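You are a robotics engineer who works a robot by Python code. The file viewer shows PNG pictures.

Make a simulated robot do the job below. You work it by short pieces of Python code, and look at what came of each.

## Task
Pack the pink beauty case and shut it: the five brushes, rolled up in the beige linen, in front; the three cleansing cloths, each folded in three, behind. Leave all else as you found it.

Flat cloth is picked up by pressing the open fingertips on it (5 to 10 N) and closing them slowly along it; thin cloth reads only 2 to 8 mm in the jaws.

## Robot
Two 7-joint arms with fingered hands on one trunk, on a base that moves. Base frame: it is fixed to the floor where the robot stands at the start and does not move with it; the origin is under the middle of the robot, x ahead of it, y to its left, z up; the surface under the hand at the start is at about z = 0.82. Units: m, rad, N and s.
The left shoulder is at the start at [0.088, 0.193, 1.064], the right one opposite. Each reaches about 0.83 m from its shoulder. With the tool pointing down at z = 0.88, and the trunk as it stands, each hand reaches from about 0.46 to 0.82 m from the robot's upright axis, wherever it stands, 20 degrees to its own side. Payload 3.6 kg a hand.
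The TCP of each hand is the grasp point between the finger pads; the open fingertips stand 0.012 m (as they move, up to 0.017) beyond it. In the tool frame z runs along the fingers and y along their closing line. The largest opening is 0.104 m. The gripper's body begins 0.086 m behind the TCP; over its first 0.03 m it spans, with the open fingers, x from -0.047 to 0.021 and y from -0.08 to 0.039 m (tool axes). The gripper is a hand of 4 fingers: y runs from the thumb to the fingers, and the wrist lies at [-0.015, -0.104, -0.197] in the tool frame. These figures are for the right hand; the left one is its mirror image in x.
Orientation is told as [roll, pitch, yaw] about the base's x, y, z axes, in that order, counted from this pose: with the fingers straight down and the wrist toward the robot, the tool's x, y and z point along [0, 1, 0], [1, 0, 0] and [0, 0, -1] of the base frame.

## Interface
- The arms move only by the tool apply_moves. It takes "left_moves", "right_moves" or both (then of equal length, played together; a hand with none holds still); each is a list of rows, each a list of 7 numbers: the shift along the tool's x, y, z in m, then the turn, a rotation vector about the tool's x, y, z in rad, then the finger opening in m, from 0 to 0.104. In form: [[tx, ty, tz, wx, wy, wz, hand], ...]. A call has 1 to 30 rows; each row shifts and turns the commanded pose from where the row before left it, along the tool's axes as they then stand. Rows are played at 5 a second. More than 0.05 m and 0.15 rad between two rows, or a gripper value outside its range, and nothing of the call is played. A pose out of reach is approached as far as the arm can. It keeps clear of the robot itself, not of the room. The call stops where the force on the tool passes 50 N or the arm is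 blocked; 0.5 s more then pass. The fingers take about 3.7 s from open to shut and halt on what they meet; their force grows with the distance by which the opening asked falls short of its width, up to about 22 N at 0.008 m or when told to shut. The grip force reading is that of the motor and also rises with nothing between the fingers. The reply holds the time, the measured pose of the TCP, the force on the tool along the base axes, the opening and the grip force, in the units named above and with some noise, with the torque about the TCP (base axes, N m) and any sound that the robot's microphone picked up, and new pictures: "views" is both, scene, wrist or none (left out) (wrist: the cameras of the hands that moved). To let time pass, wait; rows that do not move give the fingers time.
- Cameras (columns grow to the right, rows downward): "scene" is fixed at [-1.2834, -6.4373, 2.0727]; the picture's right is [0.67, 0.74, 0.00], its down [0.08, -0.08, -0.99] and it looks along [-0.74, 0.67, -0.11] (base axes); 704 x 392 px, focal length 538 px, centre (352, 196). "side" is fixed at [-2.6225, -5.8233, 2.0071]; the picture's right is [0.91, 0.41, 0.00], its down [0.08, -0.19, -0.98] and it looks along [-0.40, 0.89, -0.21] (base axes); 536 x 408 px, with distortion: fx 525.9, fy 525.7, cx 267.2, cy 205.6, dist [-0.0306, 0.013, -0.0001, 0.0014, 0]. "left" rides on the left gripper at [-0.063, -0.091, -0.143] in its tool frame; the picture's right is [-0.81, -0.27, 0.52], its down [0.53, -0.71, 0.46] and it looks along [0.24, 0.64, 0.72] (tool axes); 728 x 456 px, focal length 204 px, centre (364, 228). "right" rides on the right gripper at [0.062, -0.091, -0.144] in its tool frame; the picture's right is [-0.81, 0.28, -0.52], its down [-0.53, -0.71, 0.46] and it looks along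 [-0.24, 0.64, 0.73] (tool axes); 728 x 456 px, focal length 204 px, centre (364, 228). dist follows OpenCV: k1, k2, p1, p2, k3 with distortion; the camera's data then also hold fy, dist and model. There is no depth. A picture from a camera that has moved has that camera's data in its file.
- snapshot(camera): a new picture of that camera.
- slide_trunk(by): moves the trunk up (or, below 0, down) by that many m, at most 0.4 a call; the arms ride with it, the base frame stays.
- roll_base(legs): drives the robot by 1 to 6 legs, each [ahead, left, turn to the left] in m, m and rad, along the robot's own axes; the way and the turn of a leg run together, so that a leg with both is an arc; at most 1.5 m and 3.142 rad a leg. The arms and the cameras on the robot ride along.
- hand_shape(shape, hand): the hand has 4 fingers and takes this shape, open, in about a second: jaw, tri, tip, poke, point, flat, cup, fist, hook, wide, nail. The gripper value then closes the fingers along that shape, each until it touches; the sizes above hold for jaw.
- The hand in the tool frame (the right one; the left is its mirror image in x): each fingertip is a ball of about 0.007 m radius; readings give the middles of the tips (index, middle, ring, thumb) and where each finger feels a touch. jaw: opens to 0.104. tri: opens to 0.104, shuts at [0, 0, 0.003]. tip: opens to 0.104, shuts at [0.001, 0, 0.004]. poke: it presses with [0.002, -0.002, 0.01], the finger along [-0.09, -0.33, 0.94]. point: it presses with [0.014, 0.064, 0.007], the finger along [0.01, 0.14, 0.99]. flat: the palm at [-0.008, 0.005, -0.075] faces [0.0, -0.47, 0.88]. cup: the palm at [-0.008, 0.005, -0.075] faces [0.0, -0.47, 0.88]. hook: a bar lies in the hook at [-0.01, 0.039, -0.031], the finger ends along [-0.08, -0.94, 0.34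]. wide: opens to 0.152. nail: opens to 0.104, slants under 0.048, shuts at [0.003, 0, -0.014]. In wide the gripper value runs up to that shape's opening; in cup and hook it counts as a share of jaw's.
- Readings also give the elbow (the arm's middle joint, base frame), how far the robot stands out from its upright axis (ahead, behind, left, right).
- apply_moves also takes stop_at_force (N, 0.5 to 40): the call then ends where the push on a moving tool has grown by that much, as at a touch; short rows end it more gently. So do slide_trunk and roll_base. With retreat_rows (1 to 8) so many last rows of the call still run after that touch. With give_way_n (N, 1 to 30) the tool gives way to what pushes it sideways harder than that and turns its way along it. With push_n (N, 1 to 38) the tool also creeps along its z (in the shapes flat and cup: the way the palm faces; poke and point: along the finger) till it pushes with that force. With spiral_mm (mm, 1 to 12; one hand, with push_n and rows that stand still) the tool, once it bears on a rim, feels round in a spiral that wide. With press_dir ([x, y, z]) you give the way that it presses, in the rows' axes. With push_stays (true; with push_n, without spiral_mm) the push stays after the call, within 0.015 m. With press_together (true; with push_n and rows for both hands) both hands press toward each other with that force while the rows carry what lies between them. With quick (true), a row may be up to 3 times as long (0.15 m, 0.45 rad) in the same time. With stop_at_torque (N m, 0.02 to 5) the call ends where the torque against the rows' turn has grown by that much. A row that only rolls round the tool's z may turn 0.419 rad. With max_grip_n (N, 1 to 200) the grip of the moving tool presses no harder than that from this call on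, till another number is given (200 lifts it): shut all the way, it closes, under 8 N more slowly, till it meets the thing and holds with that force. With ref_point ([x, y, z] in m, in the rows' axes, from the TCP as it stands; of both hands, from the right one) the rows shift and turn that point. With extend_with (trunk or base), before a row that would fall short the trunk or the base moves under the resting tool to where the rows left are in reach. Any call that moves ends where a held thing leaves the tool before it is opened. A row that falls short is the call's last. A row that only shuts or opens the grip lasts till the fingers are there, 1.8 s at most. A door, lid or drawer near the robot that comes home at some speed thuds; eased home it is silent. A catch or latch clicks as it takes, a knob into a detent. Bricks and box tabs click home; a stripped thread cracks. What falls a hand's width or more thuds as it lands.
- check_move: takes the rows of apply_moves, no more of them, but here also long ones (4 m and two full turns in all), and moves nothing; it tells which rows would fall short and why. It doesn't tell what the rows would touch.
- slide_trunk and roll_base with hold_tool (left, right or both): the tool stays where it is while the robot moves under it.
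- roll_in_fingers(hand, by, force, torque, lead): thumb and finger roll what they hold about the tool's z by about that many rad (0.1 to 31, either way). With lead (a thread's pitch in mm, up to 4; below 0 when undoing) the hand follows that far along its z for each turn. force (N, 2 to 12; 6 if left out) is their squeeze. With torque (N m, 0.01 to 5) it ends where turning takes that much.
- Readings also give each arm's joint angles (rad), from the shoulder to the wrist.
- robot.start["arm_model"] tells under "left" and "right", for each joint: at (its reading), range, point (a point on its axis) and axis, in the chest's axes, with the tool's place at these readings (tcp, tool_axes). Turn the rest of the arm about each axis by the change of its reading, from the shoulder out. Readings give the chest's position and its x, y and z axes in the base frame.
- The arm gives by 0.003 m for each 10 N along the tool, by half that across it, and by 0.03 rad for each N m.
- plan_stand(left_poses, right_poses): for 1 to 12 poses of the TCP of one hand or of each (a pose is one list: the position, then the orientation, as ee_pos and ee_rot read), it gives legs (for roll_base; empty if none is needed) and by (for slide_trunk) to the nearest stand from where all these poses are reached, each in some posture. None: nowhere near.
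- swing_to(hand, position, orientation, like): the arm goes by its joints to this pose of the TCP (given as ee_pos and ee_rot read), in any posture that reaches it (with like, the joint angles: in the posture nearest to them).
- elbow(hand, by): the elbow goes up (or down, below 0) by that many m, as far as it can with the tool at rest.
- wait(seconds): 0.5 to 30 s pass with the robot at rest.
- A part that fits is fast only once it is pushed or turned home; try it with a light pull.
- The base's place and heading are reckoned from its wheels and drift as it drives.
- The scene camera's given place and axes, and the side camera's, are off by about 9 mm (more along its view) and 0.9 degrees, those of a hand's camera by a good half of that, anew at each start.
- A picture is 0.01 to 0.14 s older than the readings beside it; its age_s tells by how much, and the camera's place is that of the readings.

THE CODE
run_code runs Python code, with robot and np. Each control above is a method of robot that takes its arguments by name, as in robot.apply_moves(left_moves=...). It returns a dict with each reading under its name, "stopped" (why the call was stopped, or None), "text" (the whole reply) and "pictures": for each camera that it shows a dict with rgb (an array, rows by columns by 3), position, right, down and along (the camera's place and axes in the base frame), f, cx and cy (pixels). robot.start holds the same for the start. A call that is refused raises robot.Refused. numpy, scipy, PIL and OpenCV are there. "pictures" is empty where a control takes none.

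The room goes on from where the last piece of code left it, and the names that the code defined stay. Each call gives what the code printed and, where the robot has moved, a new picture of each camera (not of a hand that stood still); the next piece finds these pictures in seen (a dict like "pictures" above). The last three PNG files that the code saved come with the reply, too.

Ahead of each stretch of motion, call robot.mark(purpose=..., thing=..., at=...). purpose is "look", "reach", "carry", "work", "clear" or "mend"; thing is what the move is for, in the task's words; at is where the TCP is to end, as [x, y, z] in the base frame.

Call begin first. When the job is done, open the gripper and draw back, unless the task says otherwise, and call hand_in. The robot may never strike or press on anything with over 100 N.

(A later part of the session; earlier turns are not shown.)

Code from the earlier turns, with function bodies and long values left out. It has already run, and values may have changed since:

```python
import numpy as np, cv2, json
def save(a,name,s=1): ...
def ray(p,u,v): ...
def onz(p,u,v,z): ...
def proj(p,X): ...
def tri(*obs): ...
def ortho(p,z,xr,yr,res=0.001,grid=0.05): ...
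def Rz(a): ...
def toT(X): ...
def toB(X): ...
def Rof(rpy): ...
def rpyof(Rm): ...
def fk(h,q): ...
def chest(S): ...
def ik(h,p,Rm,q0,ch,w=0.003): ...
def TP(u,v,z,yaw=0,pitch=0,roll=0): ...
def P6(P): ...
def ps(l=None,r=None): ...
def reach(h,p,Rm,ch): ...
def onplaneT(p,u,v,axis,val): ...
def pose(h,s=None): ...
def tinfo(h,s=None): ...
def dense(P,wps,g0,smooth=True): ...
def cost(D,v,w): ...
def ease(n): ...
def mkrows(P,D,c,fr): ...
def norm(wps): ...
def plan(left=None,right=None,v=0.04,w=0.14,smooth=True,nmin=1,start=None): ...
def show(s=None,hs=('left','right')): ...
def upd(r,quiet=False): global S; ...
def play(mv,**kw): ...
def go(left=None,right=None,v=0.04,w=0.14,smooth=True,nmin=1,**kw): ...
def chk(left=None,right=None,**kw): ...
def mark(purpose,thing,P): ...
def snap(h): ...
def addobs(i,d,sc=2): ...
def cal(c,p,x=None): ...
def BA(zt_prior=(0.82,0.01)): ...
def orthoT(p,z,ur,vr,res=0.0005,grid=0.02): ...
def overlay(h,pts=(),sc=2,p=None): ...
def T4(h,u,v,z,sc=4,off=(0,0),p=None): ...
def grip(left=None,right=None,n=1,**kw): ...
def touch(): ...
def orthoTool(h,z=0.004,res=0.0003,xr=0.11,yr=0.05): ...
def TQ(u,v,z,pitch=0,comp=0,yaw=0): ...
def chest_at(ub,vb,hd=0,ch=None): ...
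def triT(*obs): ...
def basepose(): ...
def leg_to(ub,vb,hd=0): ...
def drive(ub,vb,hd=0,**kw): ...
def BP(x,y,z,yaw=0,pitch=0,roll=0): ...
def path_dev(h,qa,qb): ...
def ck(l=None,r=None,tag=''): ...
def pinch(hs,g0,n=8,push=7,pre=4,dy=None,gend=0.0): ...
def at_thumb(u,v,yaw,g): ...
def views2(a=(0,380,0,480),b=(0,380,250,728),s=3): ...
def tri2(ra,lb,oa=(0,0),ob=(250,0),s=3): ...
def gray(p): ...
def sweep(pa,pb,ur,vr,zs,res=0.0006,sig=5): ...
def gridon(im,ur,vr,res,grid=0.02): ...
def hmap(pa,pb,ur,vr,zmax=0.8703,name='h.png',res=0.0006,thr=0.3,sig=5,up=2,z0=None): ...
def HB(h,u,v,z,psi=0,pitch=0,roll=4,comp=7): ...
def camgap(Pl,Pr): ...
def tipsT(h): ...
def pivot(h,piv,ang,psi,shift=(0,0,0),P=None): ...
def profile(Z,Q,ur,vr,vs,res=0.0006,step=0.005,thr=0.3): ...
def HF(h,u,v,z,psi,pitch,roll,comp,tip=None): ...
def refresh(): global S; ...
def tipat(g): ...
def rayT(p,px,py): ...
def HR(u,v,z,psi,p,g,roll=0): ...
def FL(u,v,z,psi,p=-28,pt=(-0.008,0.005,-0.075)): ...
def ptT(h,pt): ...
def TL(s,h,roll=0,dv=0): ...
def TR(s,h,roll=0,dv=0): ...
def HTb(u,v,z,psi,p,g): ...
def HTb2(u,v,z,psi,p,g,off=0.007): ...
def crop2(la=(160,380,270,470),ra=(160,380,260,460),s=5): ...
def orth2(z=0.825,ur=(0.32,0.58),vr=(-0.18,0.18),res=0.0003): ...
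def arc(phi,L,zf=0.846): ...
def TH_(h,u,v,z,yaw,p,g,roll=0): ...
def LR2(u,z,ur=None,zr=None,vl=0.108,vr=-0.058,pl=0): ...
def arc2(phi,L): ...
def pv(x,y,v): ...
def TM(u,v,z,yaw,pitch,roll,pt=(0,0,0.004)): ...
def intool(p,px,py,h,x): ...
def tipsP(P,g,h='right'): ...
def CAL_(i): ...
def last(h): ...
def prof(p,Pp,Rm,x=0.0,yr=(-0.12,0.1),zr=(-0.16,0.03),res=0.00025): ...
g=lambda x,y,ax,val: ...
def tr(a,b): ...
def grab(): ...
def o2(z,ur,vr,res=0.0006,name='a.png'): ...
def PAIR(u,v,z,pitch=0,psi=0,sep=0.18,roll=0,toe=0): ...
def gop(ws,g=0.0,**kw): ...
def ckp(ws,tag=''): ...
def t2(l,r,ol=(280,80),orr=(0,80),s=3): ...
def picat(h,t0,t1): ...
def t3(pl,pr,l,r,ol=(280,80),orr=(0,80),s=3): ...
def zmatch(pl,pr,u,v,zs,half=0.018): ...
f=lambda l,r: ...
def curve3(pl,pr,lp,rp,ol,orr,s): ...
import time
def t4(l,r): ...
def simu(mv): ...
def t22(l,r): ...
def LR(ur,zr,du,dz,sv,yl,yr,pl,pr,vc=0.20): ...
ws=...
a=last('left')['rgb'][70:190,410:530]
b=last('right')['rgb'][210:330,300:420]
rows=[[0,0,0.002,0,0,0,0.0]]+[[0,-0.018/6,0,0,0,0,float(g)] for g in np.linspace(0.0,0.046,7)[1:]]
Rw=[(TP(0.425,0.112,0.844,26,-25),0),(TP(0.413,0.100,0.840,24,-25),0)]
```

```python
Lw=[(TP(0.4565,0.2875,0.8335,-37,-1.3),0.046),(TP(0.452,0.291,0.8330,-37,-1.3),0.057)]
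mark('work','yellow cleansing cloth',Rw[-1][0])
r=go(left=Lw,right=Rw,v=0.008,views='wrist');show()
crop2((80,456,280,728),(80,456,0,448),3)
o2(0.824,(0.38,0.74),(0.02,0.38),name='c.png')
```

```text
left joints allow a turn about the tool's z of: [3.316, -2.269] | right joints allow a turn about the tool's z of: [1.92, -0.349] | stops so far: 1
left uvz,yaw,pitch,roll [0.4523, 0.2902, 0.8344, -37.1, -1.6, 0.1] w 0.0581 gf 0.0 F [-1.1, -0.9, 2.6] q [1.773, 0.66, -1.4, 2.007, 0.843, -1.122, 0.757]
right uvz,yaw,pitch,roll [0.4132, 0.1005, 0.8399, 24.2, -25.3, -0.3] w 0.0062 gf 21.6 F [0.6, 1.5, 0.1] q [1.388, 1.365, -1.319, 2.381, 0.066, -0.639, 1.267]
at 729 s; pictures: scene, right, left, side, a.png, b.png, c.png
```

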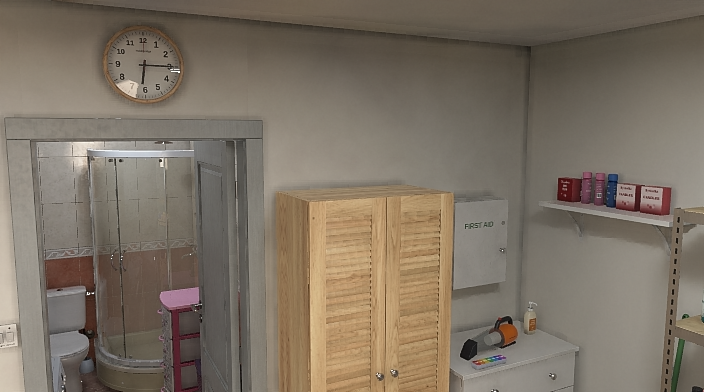

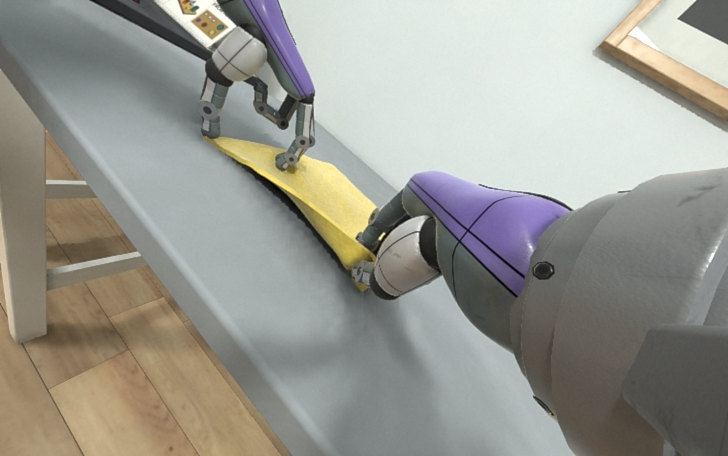

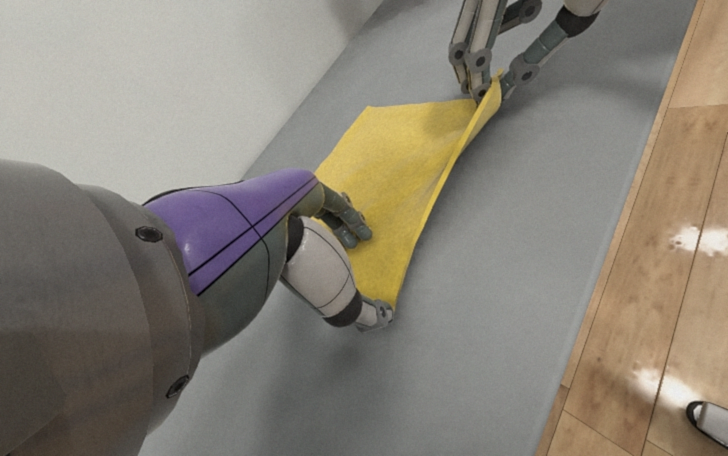

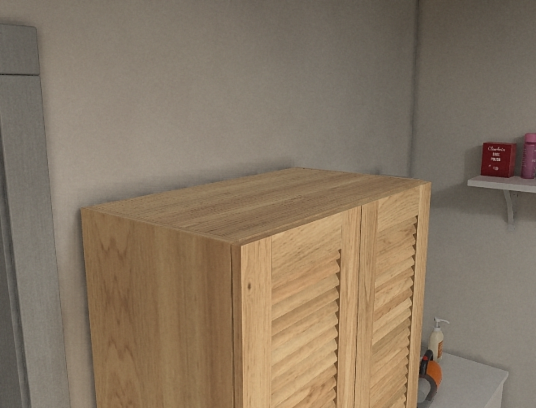

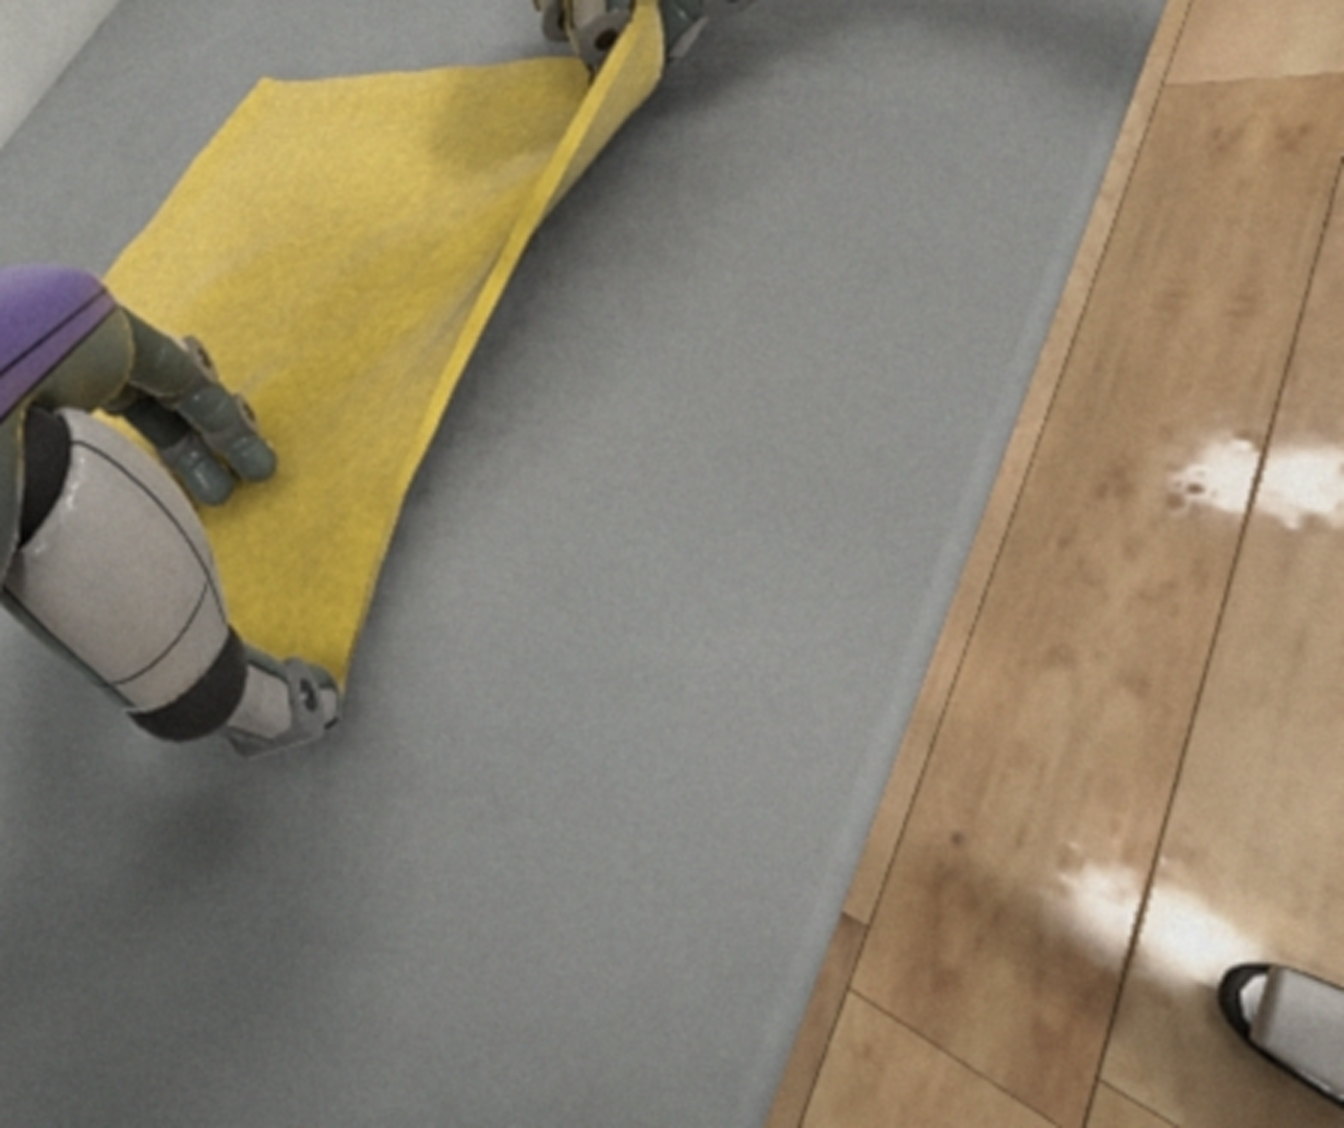

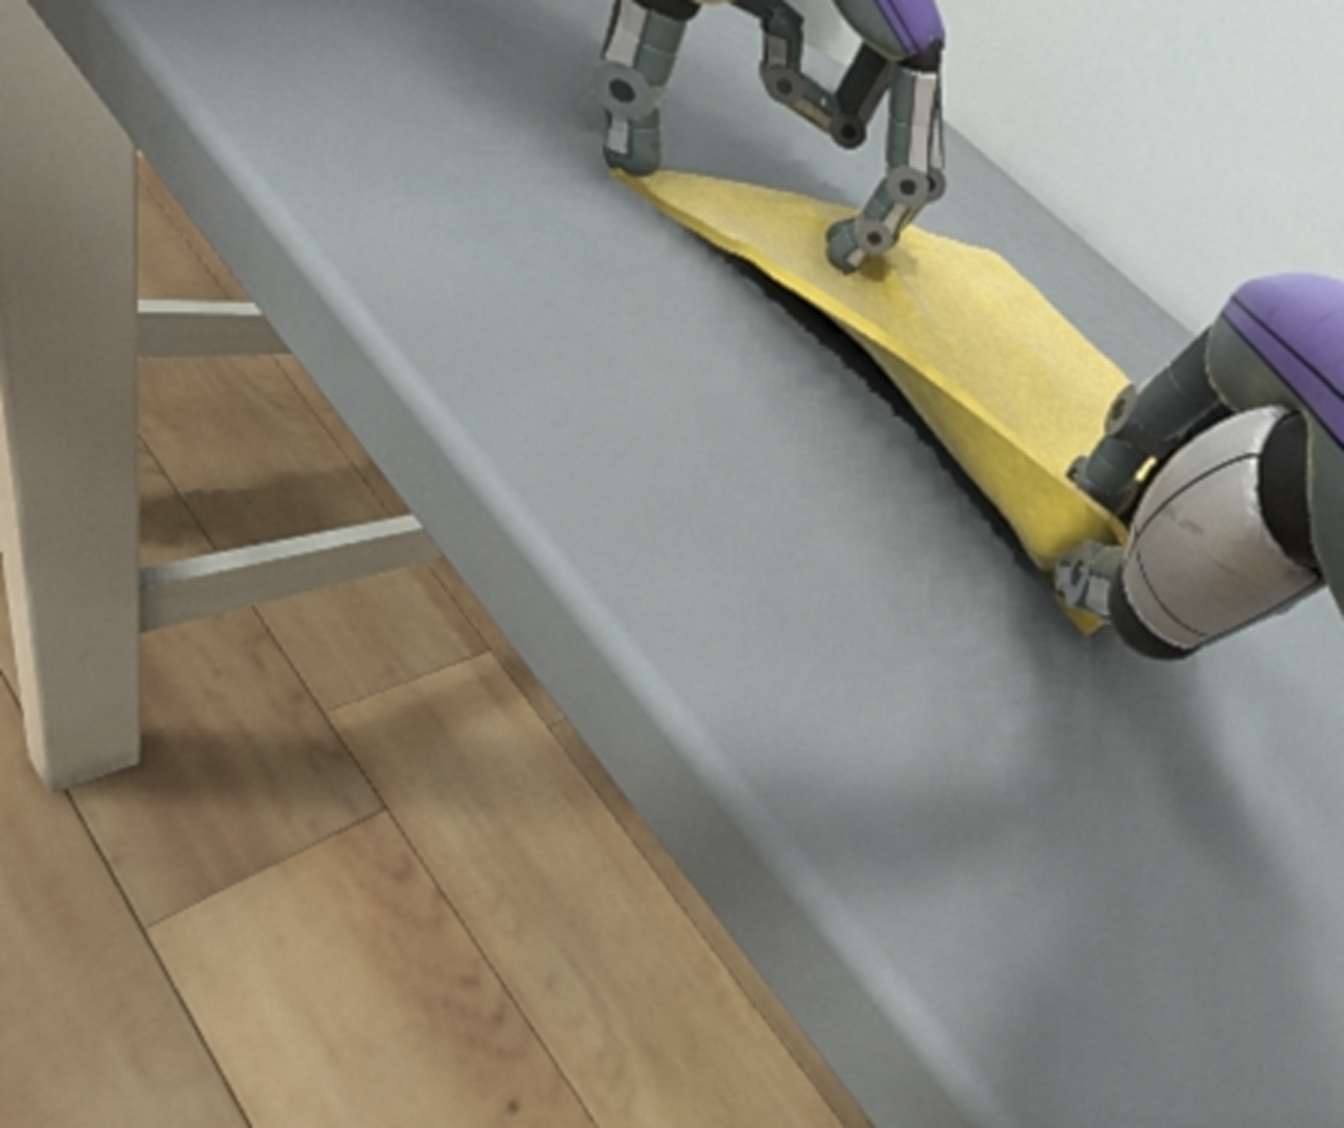

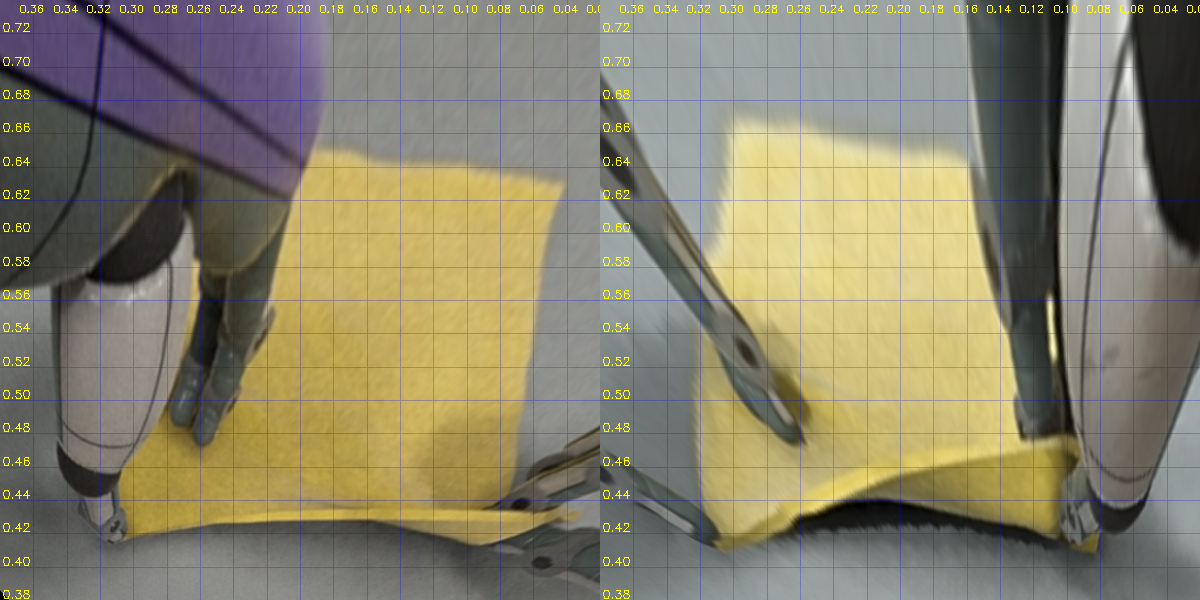

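```python
Pl,Pr=PAIR(0.485,0.19,0.925,-1.2,-7,0.185)
Rw=[(TP(0.403,0.096,0.843,23,-24),0.040),(TP(0.408,0.097,0.885,18,-18),0.045),(Pr,0.045)]
Lw=[(TP(0.452,0.290,0.842,-37,-1.3),0.056),(TP(0.462,0.288,0.885,-28,-1.3),0.050),(Pl,0.045)]
ck(l=[w[0] for w in Lw],r=[w[0] for w in Rw])
mark('clear','yellow cleansing cloth',Pr)
r=go(right=Rw[:1],v=0.02,nmin=4)
mv=plan(Lw,Rw[1:],v=0.03);sm=simu(mv);print(sm)
if min(s[1] for s in sm)>0.045:
    r=play(mv,views='wrist');show();touch()
    snap('left');snap('right')
    o2(0.824,(0.36,0.70),(0.01,0.37),name='c.png')
```

```text
| every row is in reach
   right_touch: [-, -, -, [0.0036, -0.0302, 0.0127]] | right joints allow a turn about the tool's z of: [0.524, -0.349] | stops so far: 1
[(0.2, 0.215), (0.199, 0.196), (0.197, 0.165), (0.194, 0.132), (0.19, 0.098), (0.187, 0.072), (0.185, 0.06)]
   left joints allow a turn about the tool's z of: [2.618, -2.443] | right joints allow a turn about the tool's z of: [1.92, -3.84] | stops so far: 1
left uvz,yaw,pitch,roll [0.4967, 0.2818, 0.9244, -7.0, -1.4, 0.2] w 0.0456 gf 0.0 F [-0.5, 0.5, 0.0] q [1.951, 0.452, -1.312, 1.883, 0.827, -1.569, 1.21]
right uvz,yaw,pitch,roll [0.4736, 0.0985, 0.9238, -6.8, -0.8, -0.2] w 0.0452 gf 0.1 F [0.8, 0.1, 0.3] q [1.881, 0.939, -1.222, 2.126, 0.892, -1.553, 1.211]
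left touch None tips [[-0.0089, 0.03, 0.0043], [0.0089, 0.0296, 0.0042], [0.0252, -0.007, -0.0559], [0.0007, -0.0301, 0.0026]]
right touch None tips [[0.0092, 0.0294, 0.004], [-0.0094, 0.0299, 0.0043], [-0.026, -0.0068, -0.0552], [0.0004, -0.0316, 0.0021]]
at 733 s; pictures: scene, right, left, side, c.png
```

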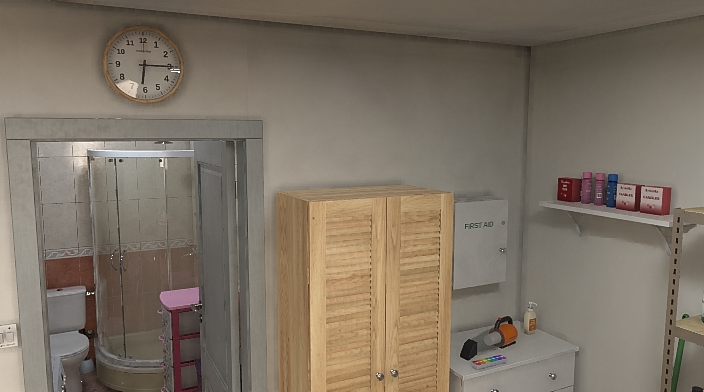

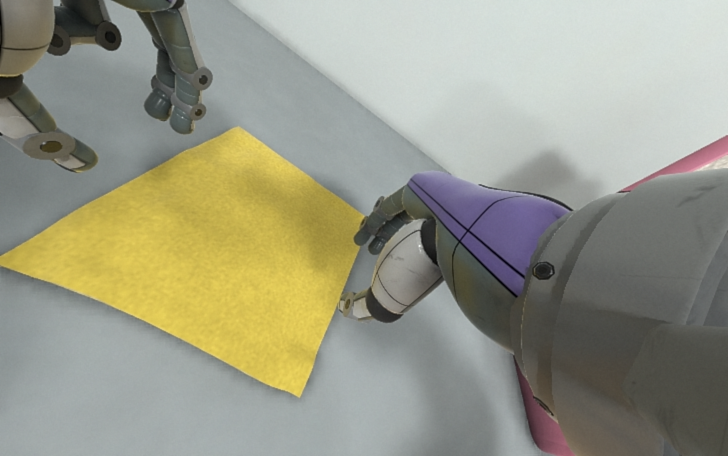

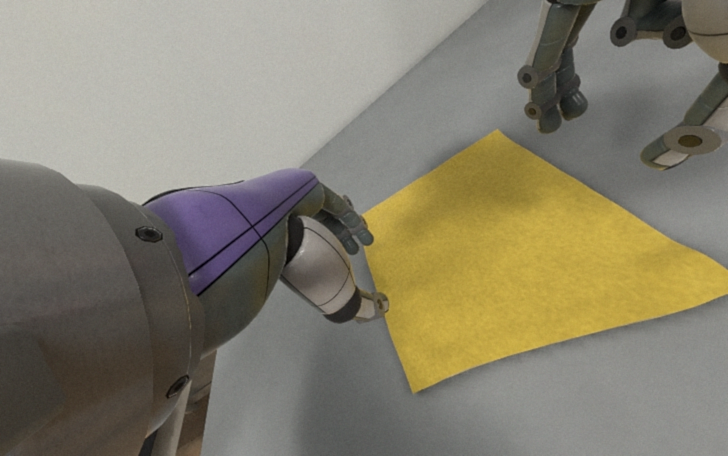

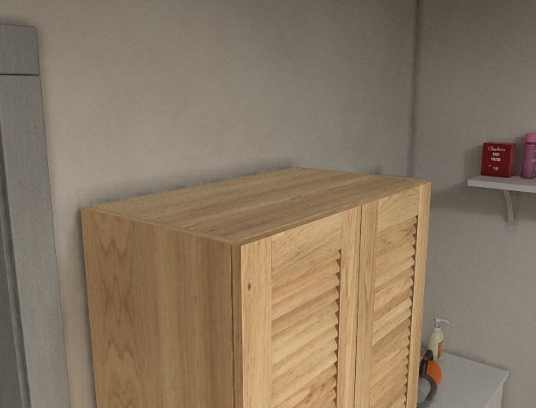

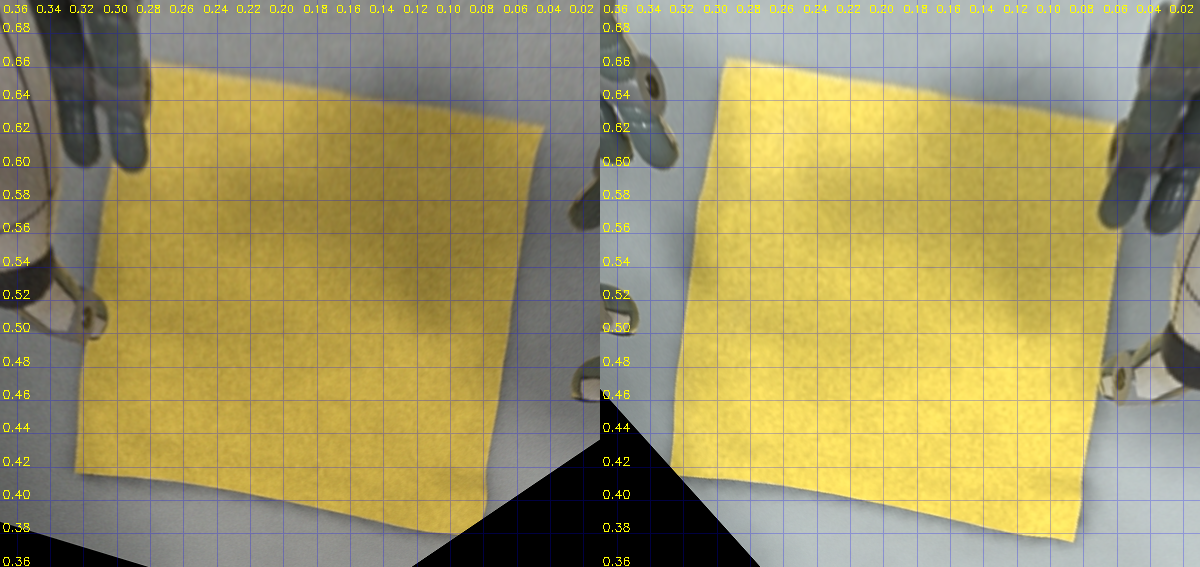

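```python
P=PAIR(0.478,0.195,0.8375,-1.2,-9.2,0.179)
ckp([P]);print(camgap(*P))
mark('reach','yellow cleansing cloth',P[0])
r=gop([P],g=0.045,v=0.03,views='wrist');show();touch()
o2(0.824,(0.36,0.70),(0.01,0.37),name='c.png')
```

```text
| every row is in reach
0.054009258465563106
   left joints allow a turn about the tool's z of: [2.793, -2.269] | right joints allow a turn about the tool's z of: [1.745, -4.014] | stops so far: 1
left uvz,yaw,pitch,roll [0.491, 0.2834, 0.8372, -9.3, -1.0, -0.1] w 0.0456 gf 0.0 F [-1.1, 0.5, 0.5] q [1.81, 0.487, -1.417, 1.88, 0.675, -1.414, 1.227]
right uvz,yaw,pitch,roll [0.4641, 0.1066, 0.8374, -9.3, -1.3, -0.2] w 0.0452 gf 0.0 F [0.1, -0.2, 0.4] q [1.728, 0.923, -1.344, 2.14, 0.658, -1.466, 1.36]
left touch None tips [[-0.0089, 0.03, 0.0043], [0.0089, 0.0296, 0.0042], [0.0252, -0.007, -0.0559], [0.0007, -0.0301, 0.0026]]
right touch None tips [[0.0092, 0.0294, 0.004], [-0.0094, 0.0299, 0.0043], [-0.026, -0.0068, -0.0552], [0.0004, -0.0316, 0.0021]]
at 734 s; pictures: scene, right, left, side, c.png
```

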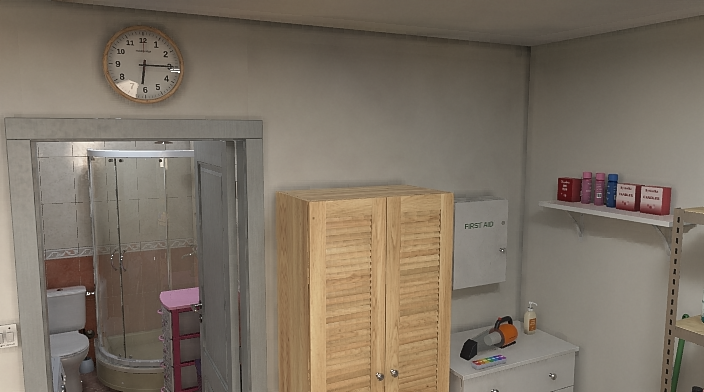

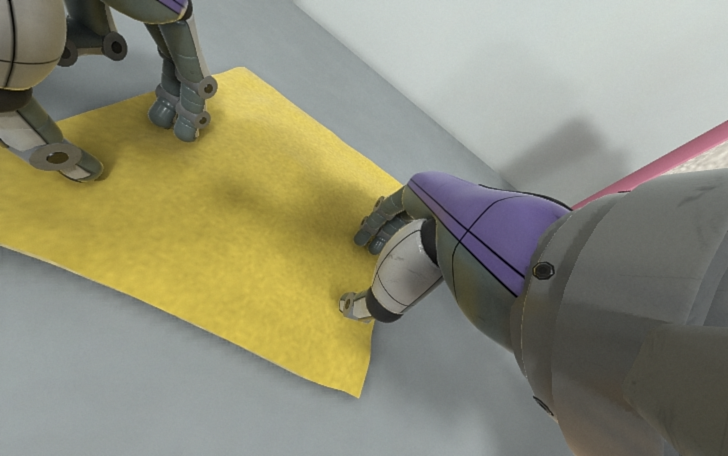

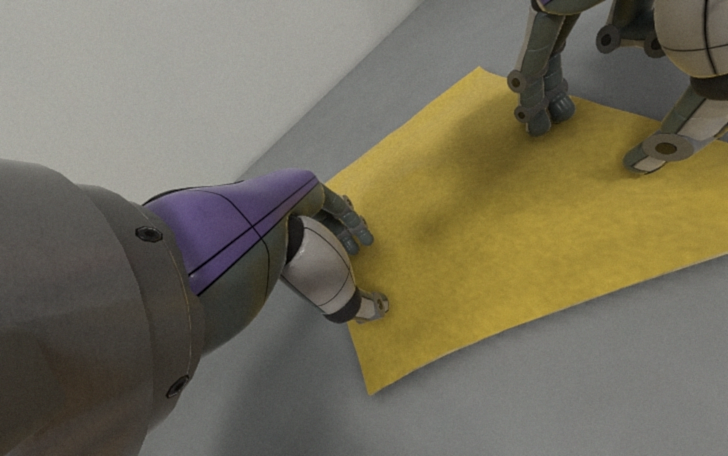

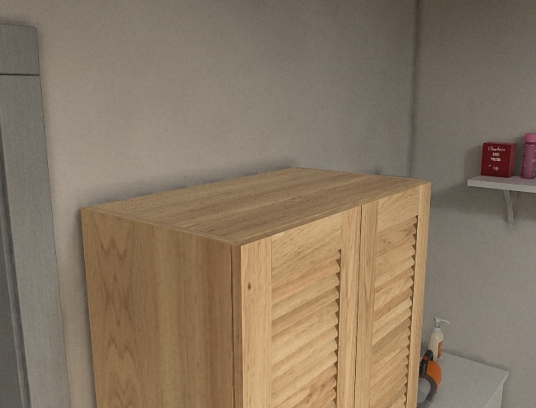

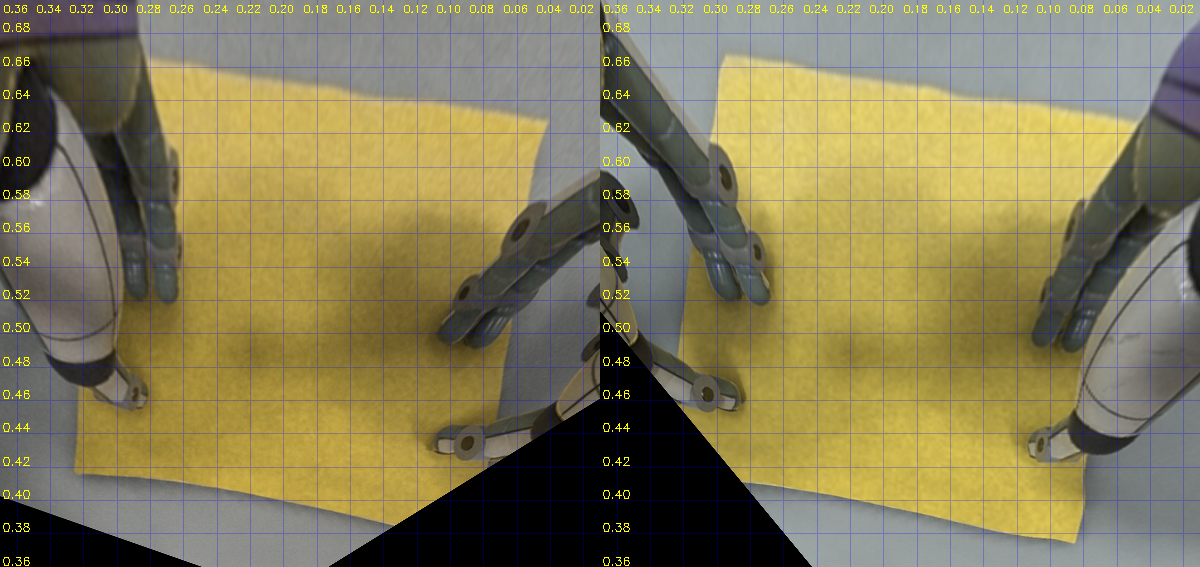

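```python
mark('work','yellow cleansing cloth',PAIR(0.478,0.195,0.833,-1.2,-9.2,0.179)[0])
r=pinch(('left','right'),0.045,n=8,push=6.5,pre=4);show();touch()
crop2((80,456,280,728),(80,456,0,448),3)
```

```text
left joints allow a turn about the tool's z of: [2.793, -2.269] | right joints allow a turn about the tool's z of: [1.745, -4.014] | stops so far: 1
left uvz,yaw,pitch,roll [0.4922, 0.2826, 0.8332, -9.2, -1.4, -0.2] w 0.0082 gf 22.0 F [-0.1, 0.7, 6.5] q [1.798, 0.483, -1.417, 1.873, 0.658, -1.405, 1.227]
right uvz,yaw,pitch,roll [0.4646, 0.1058, 0.8334, -9.4, -1.6, -0.1] w 0.009 gf 21.9 F [0.7, -1.2, 7.0] q [1.714, 0.923, -1.342, 2.135, 0.641, -1.456, 1.361]
left touch None tips [[-0.0074, 0.0132, 0.0034], [0.0103, 0.0096, 0.0027], [0.0249, -0.0051, -0.0658], [-0.0003, -0.0041, 0.0007]]
right touch None tips [[0.0088, 0.0112, 0.0033], [-0.0079, 0.0097, 0.0025], [-0.0245, -0.0049, -0.0659], [0.0019, -0.0058, 0.0006]]
at 740 s; pictures: scene, right, left, side, a.png, b.png
```

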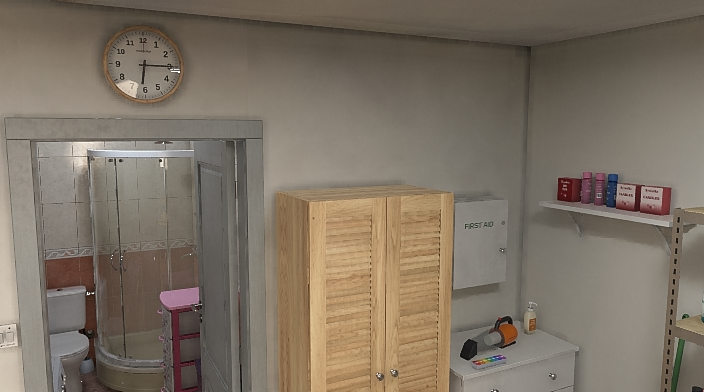

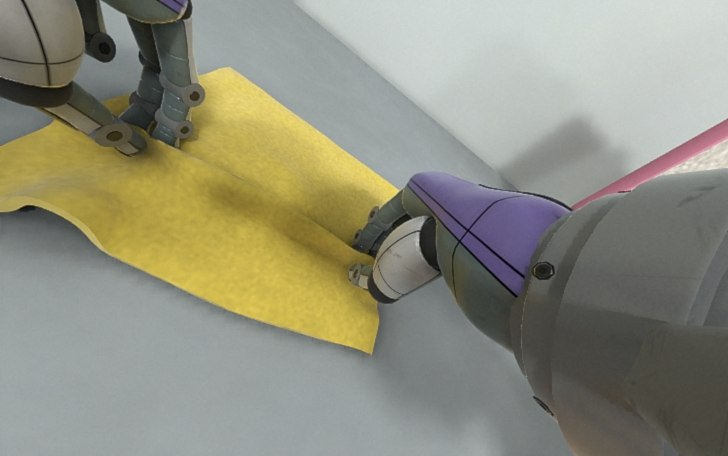

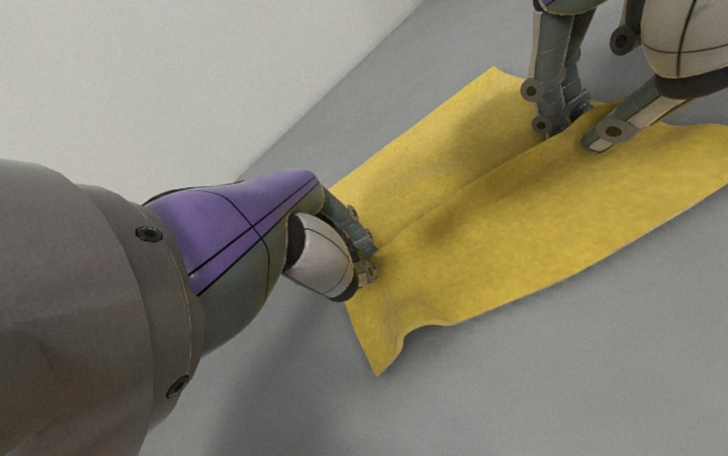

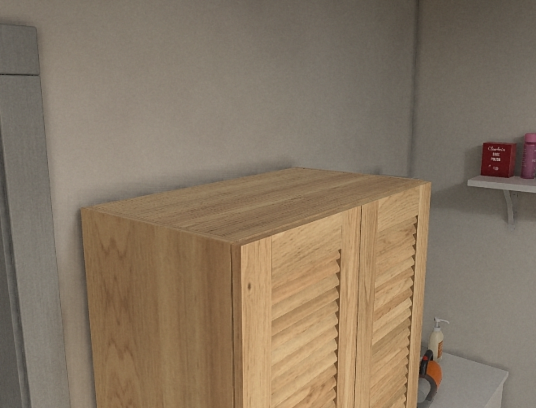

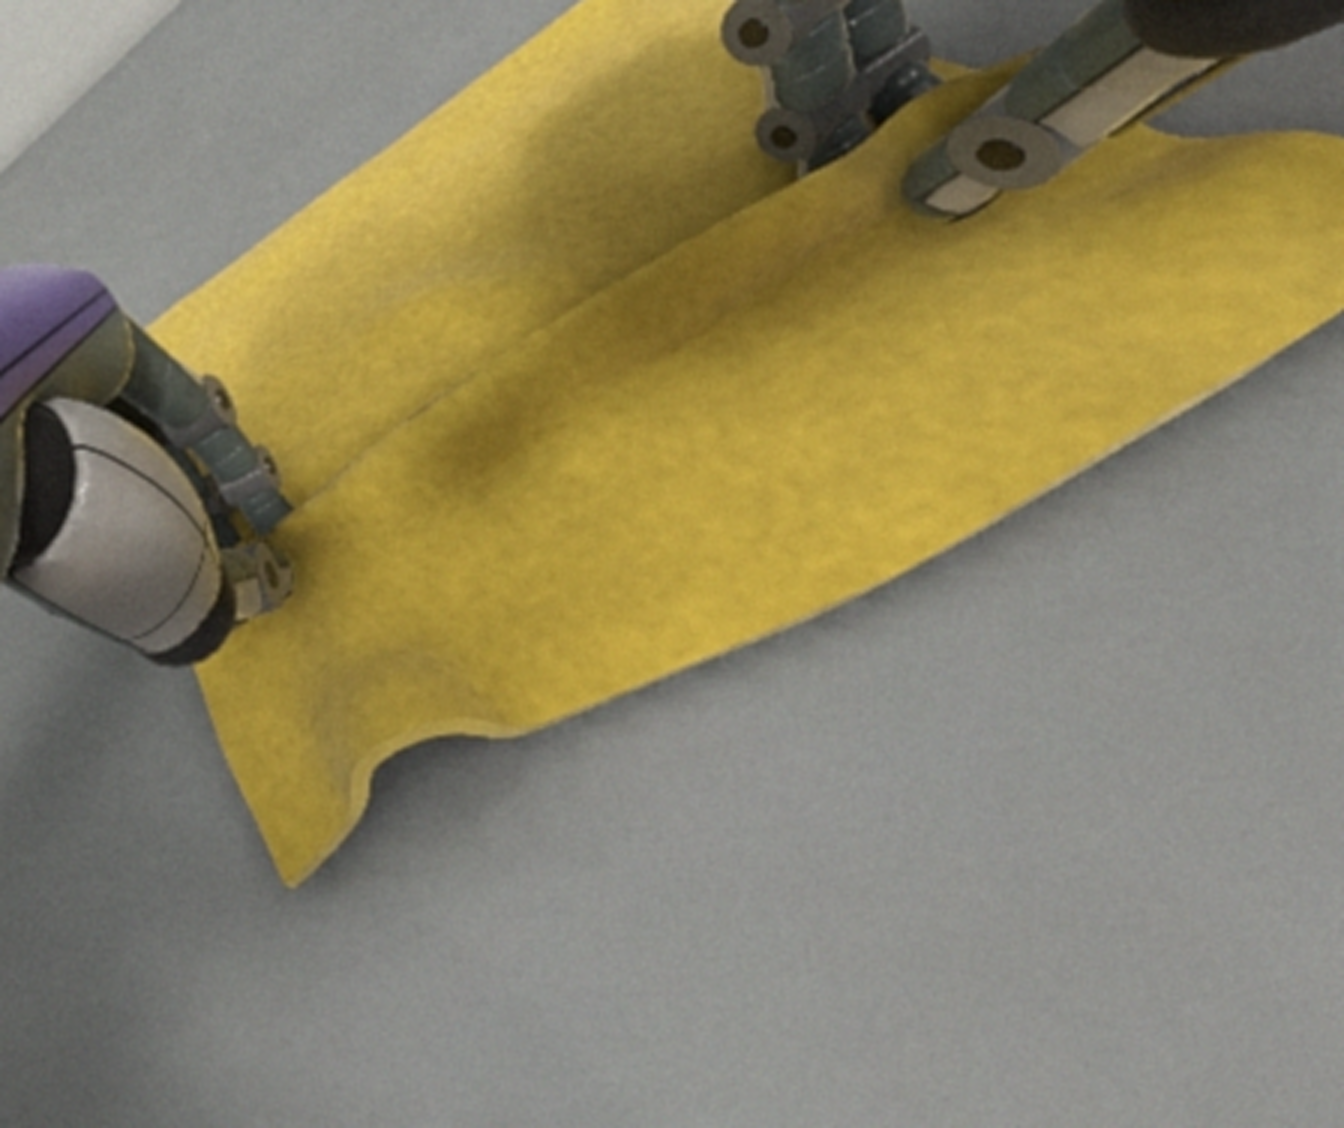

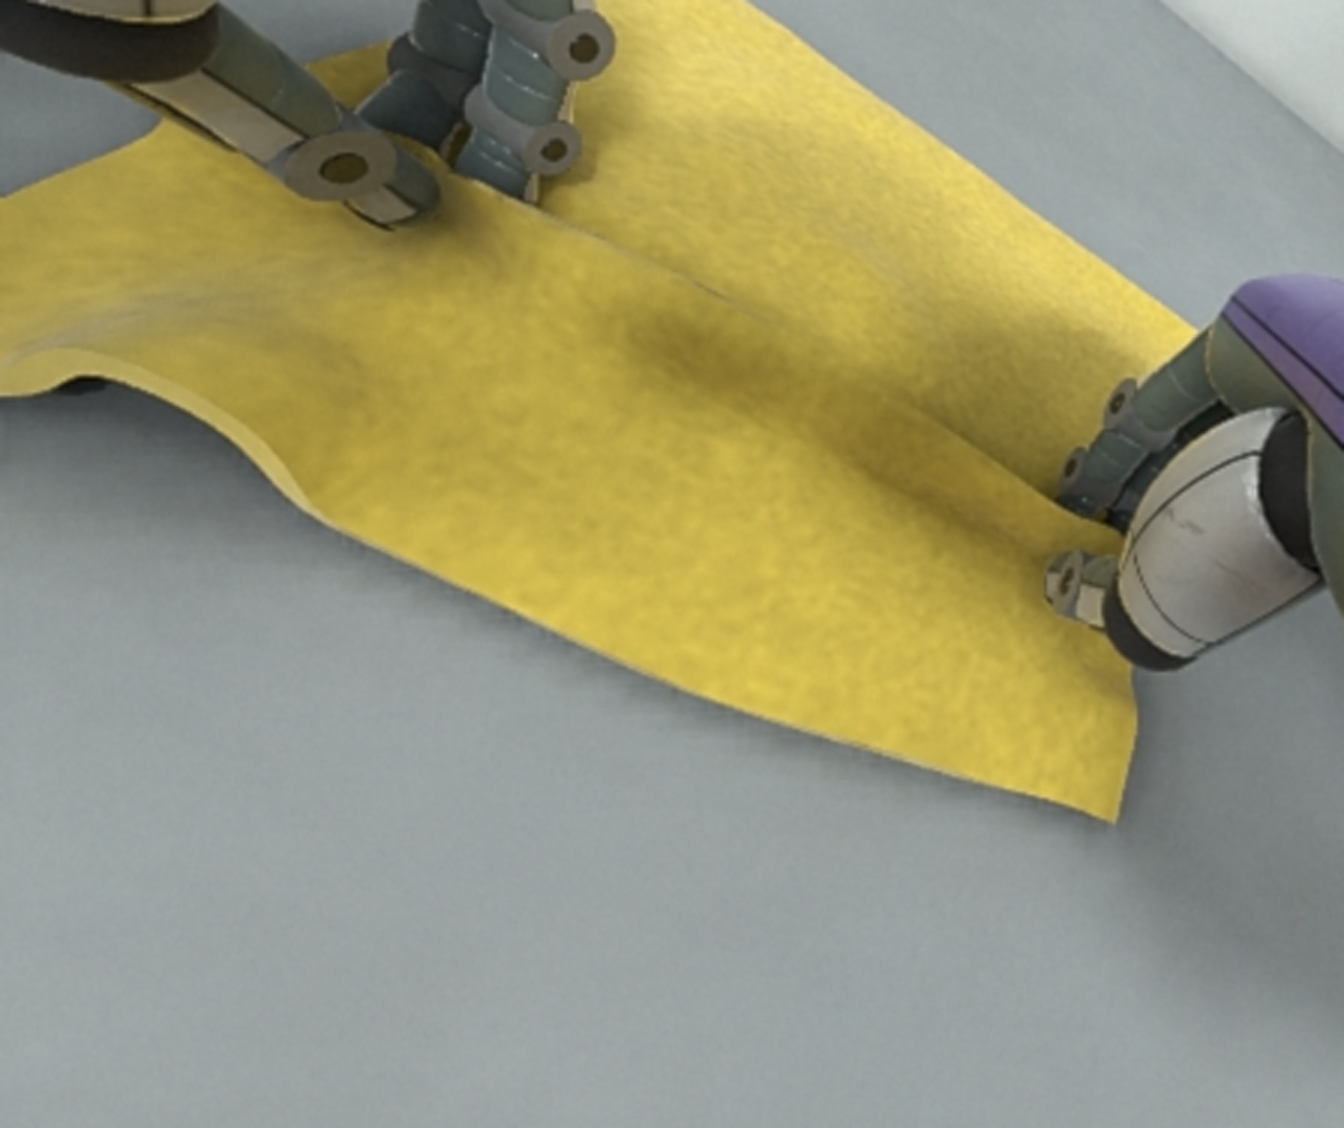

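```python
ws=[PAIR(0.480,0.196,0.88,-1.6,-9.0,0.179),PAIR(0.498,0.225,0.99,-3.5,-5.5,0.179),PAIR(0.518,0.272,1.108,-5,-1.5,0.1795)]
ckp(ws)
mark('carry','yellow cleansing cloth',ws[-1][0])
r=gop(ws,v=0.024,views='wrist');show();touch()
time.sleep(0.6);snap('left');snap('right')
save(last('left')['rgb'],'a.png',2);save(last('right')['rgb'],'b.png',2)
```

```text
| every row is in reach
   left joints allow a turn about the tool's z of: [2.094, -1.92] | right joints allow a turn about the tool's z of: [1.92, -2.269] | stops so far: 1
left uvz,yaw,pitch,roll [0.5209, 0.3612, 1.1053, -1.5, -4.5, -0.1] w 0.0059 gf 21.5 F [-0.8, 0.7, -0.2] q [2.257, 0.546, -1.107, 1.74, 1.091, -1.744, 1.012]
right uvz,yaw,pitch,roll [0.5161, 0.1825, 1.1048, -1.6, -4.7, 0.0] w 0.0086 gf 21.8 F [0.4, 0.0, 0.0] q [2.257, 0.572, -1.108, 1.77, 1.086, -1.768, 1.049]
left touch None tips [[-0.0081, 0.011, 0.0046], [0.0089, 0.0089, 0.0029], [0.0249, -0.0051, -0.0658], [-0.0015, -0.0032, 0.0013]]
right touch None tips [[0.0088, 0.0112, 0.0033], [-0.0079, 0.0097, 0.0025], [-0.0245, -0.0049, -0.0659], [0.0019, -0.0058, 0.0006]]
at 744 s; pictures: scene, right, left, side, a.png, b.png
```

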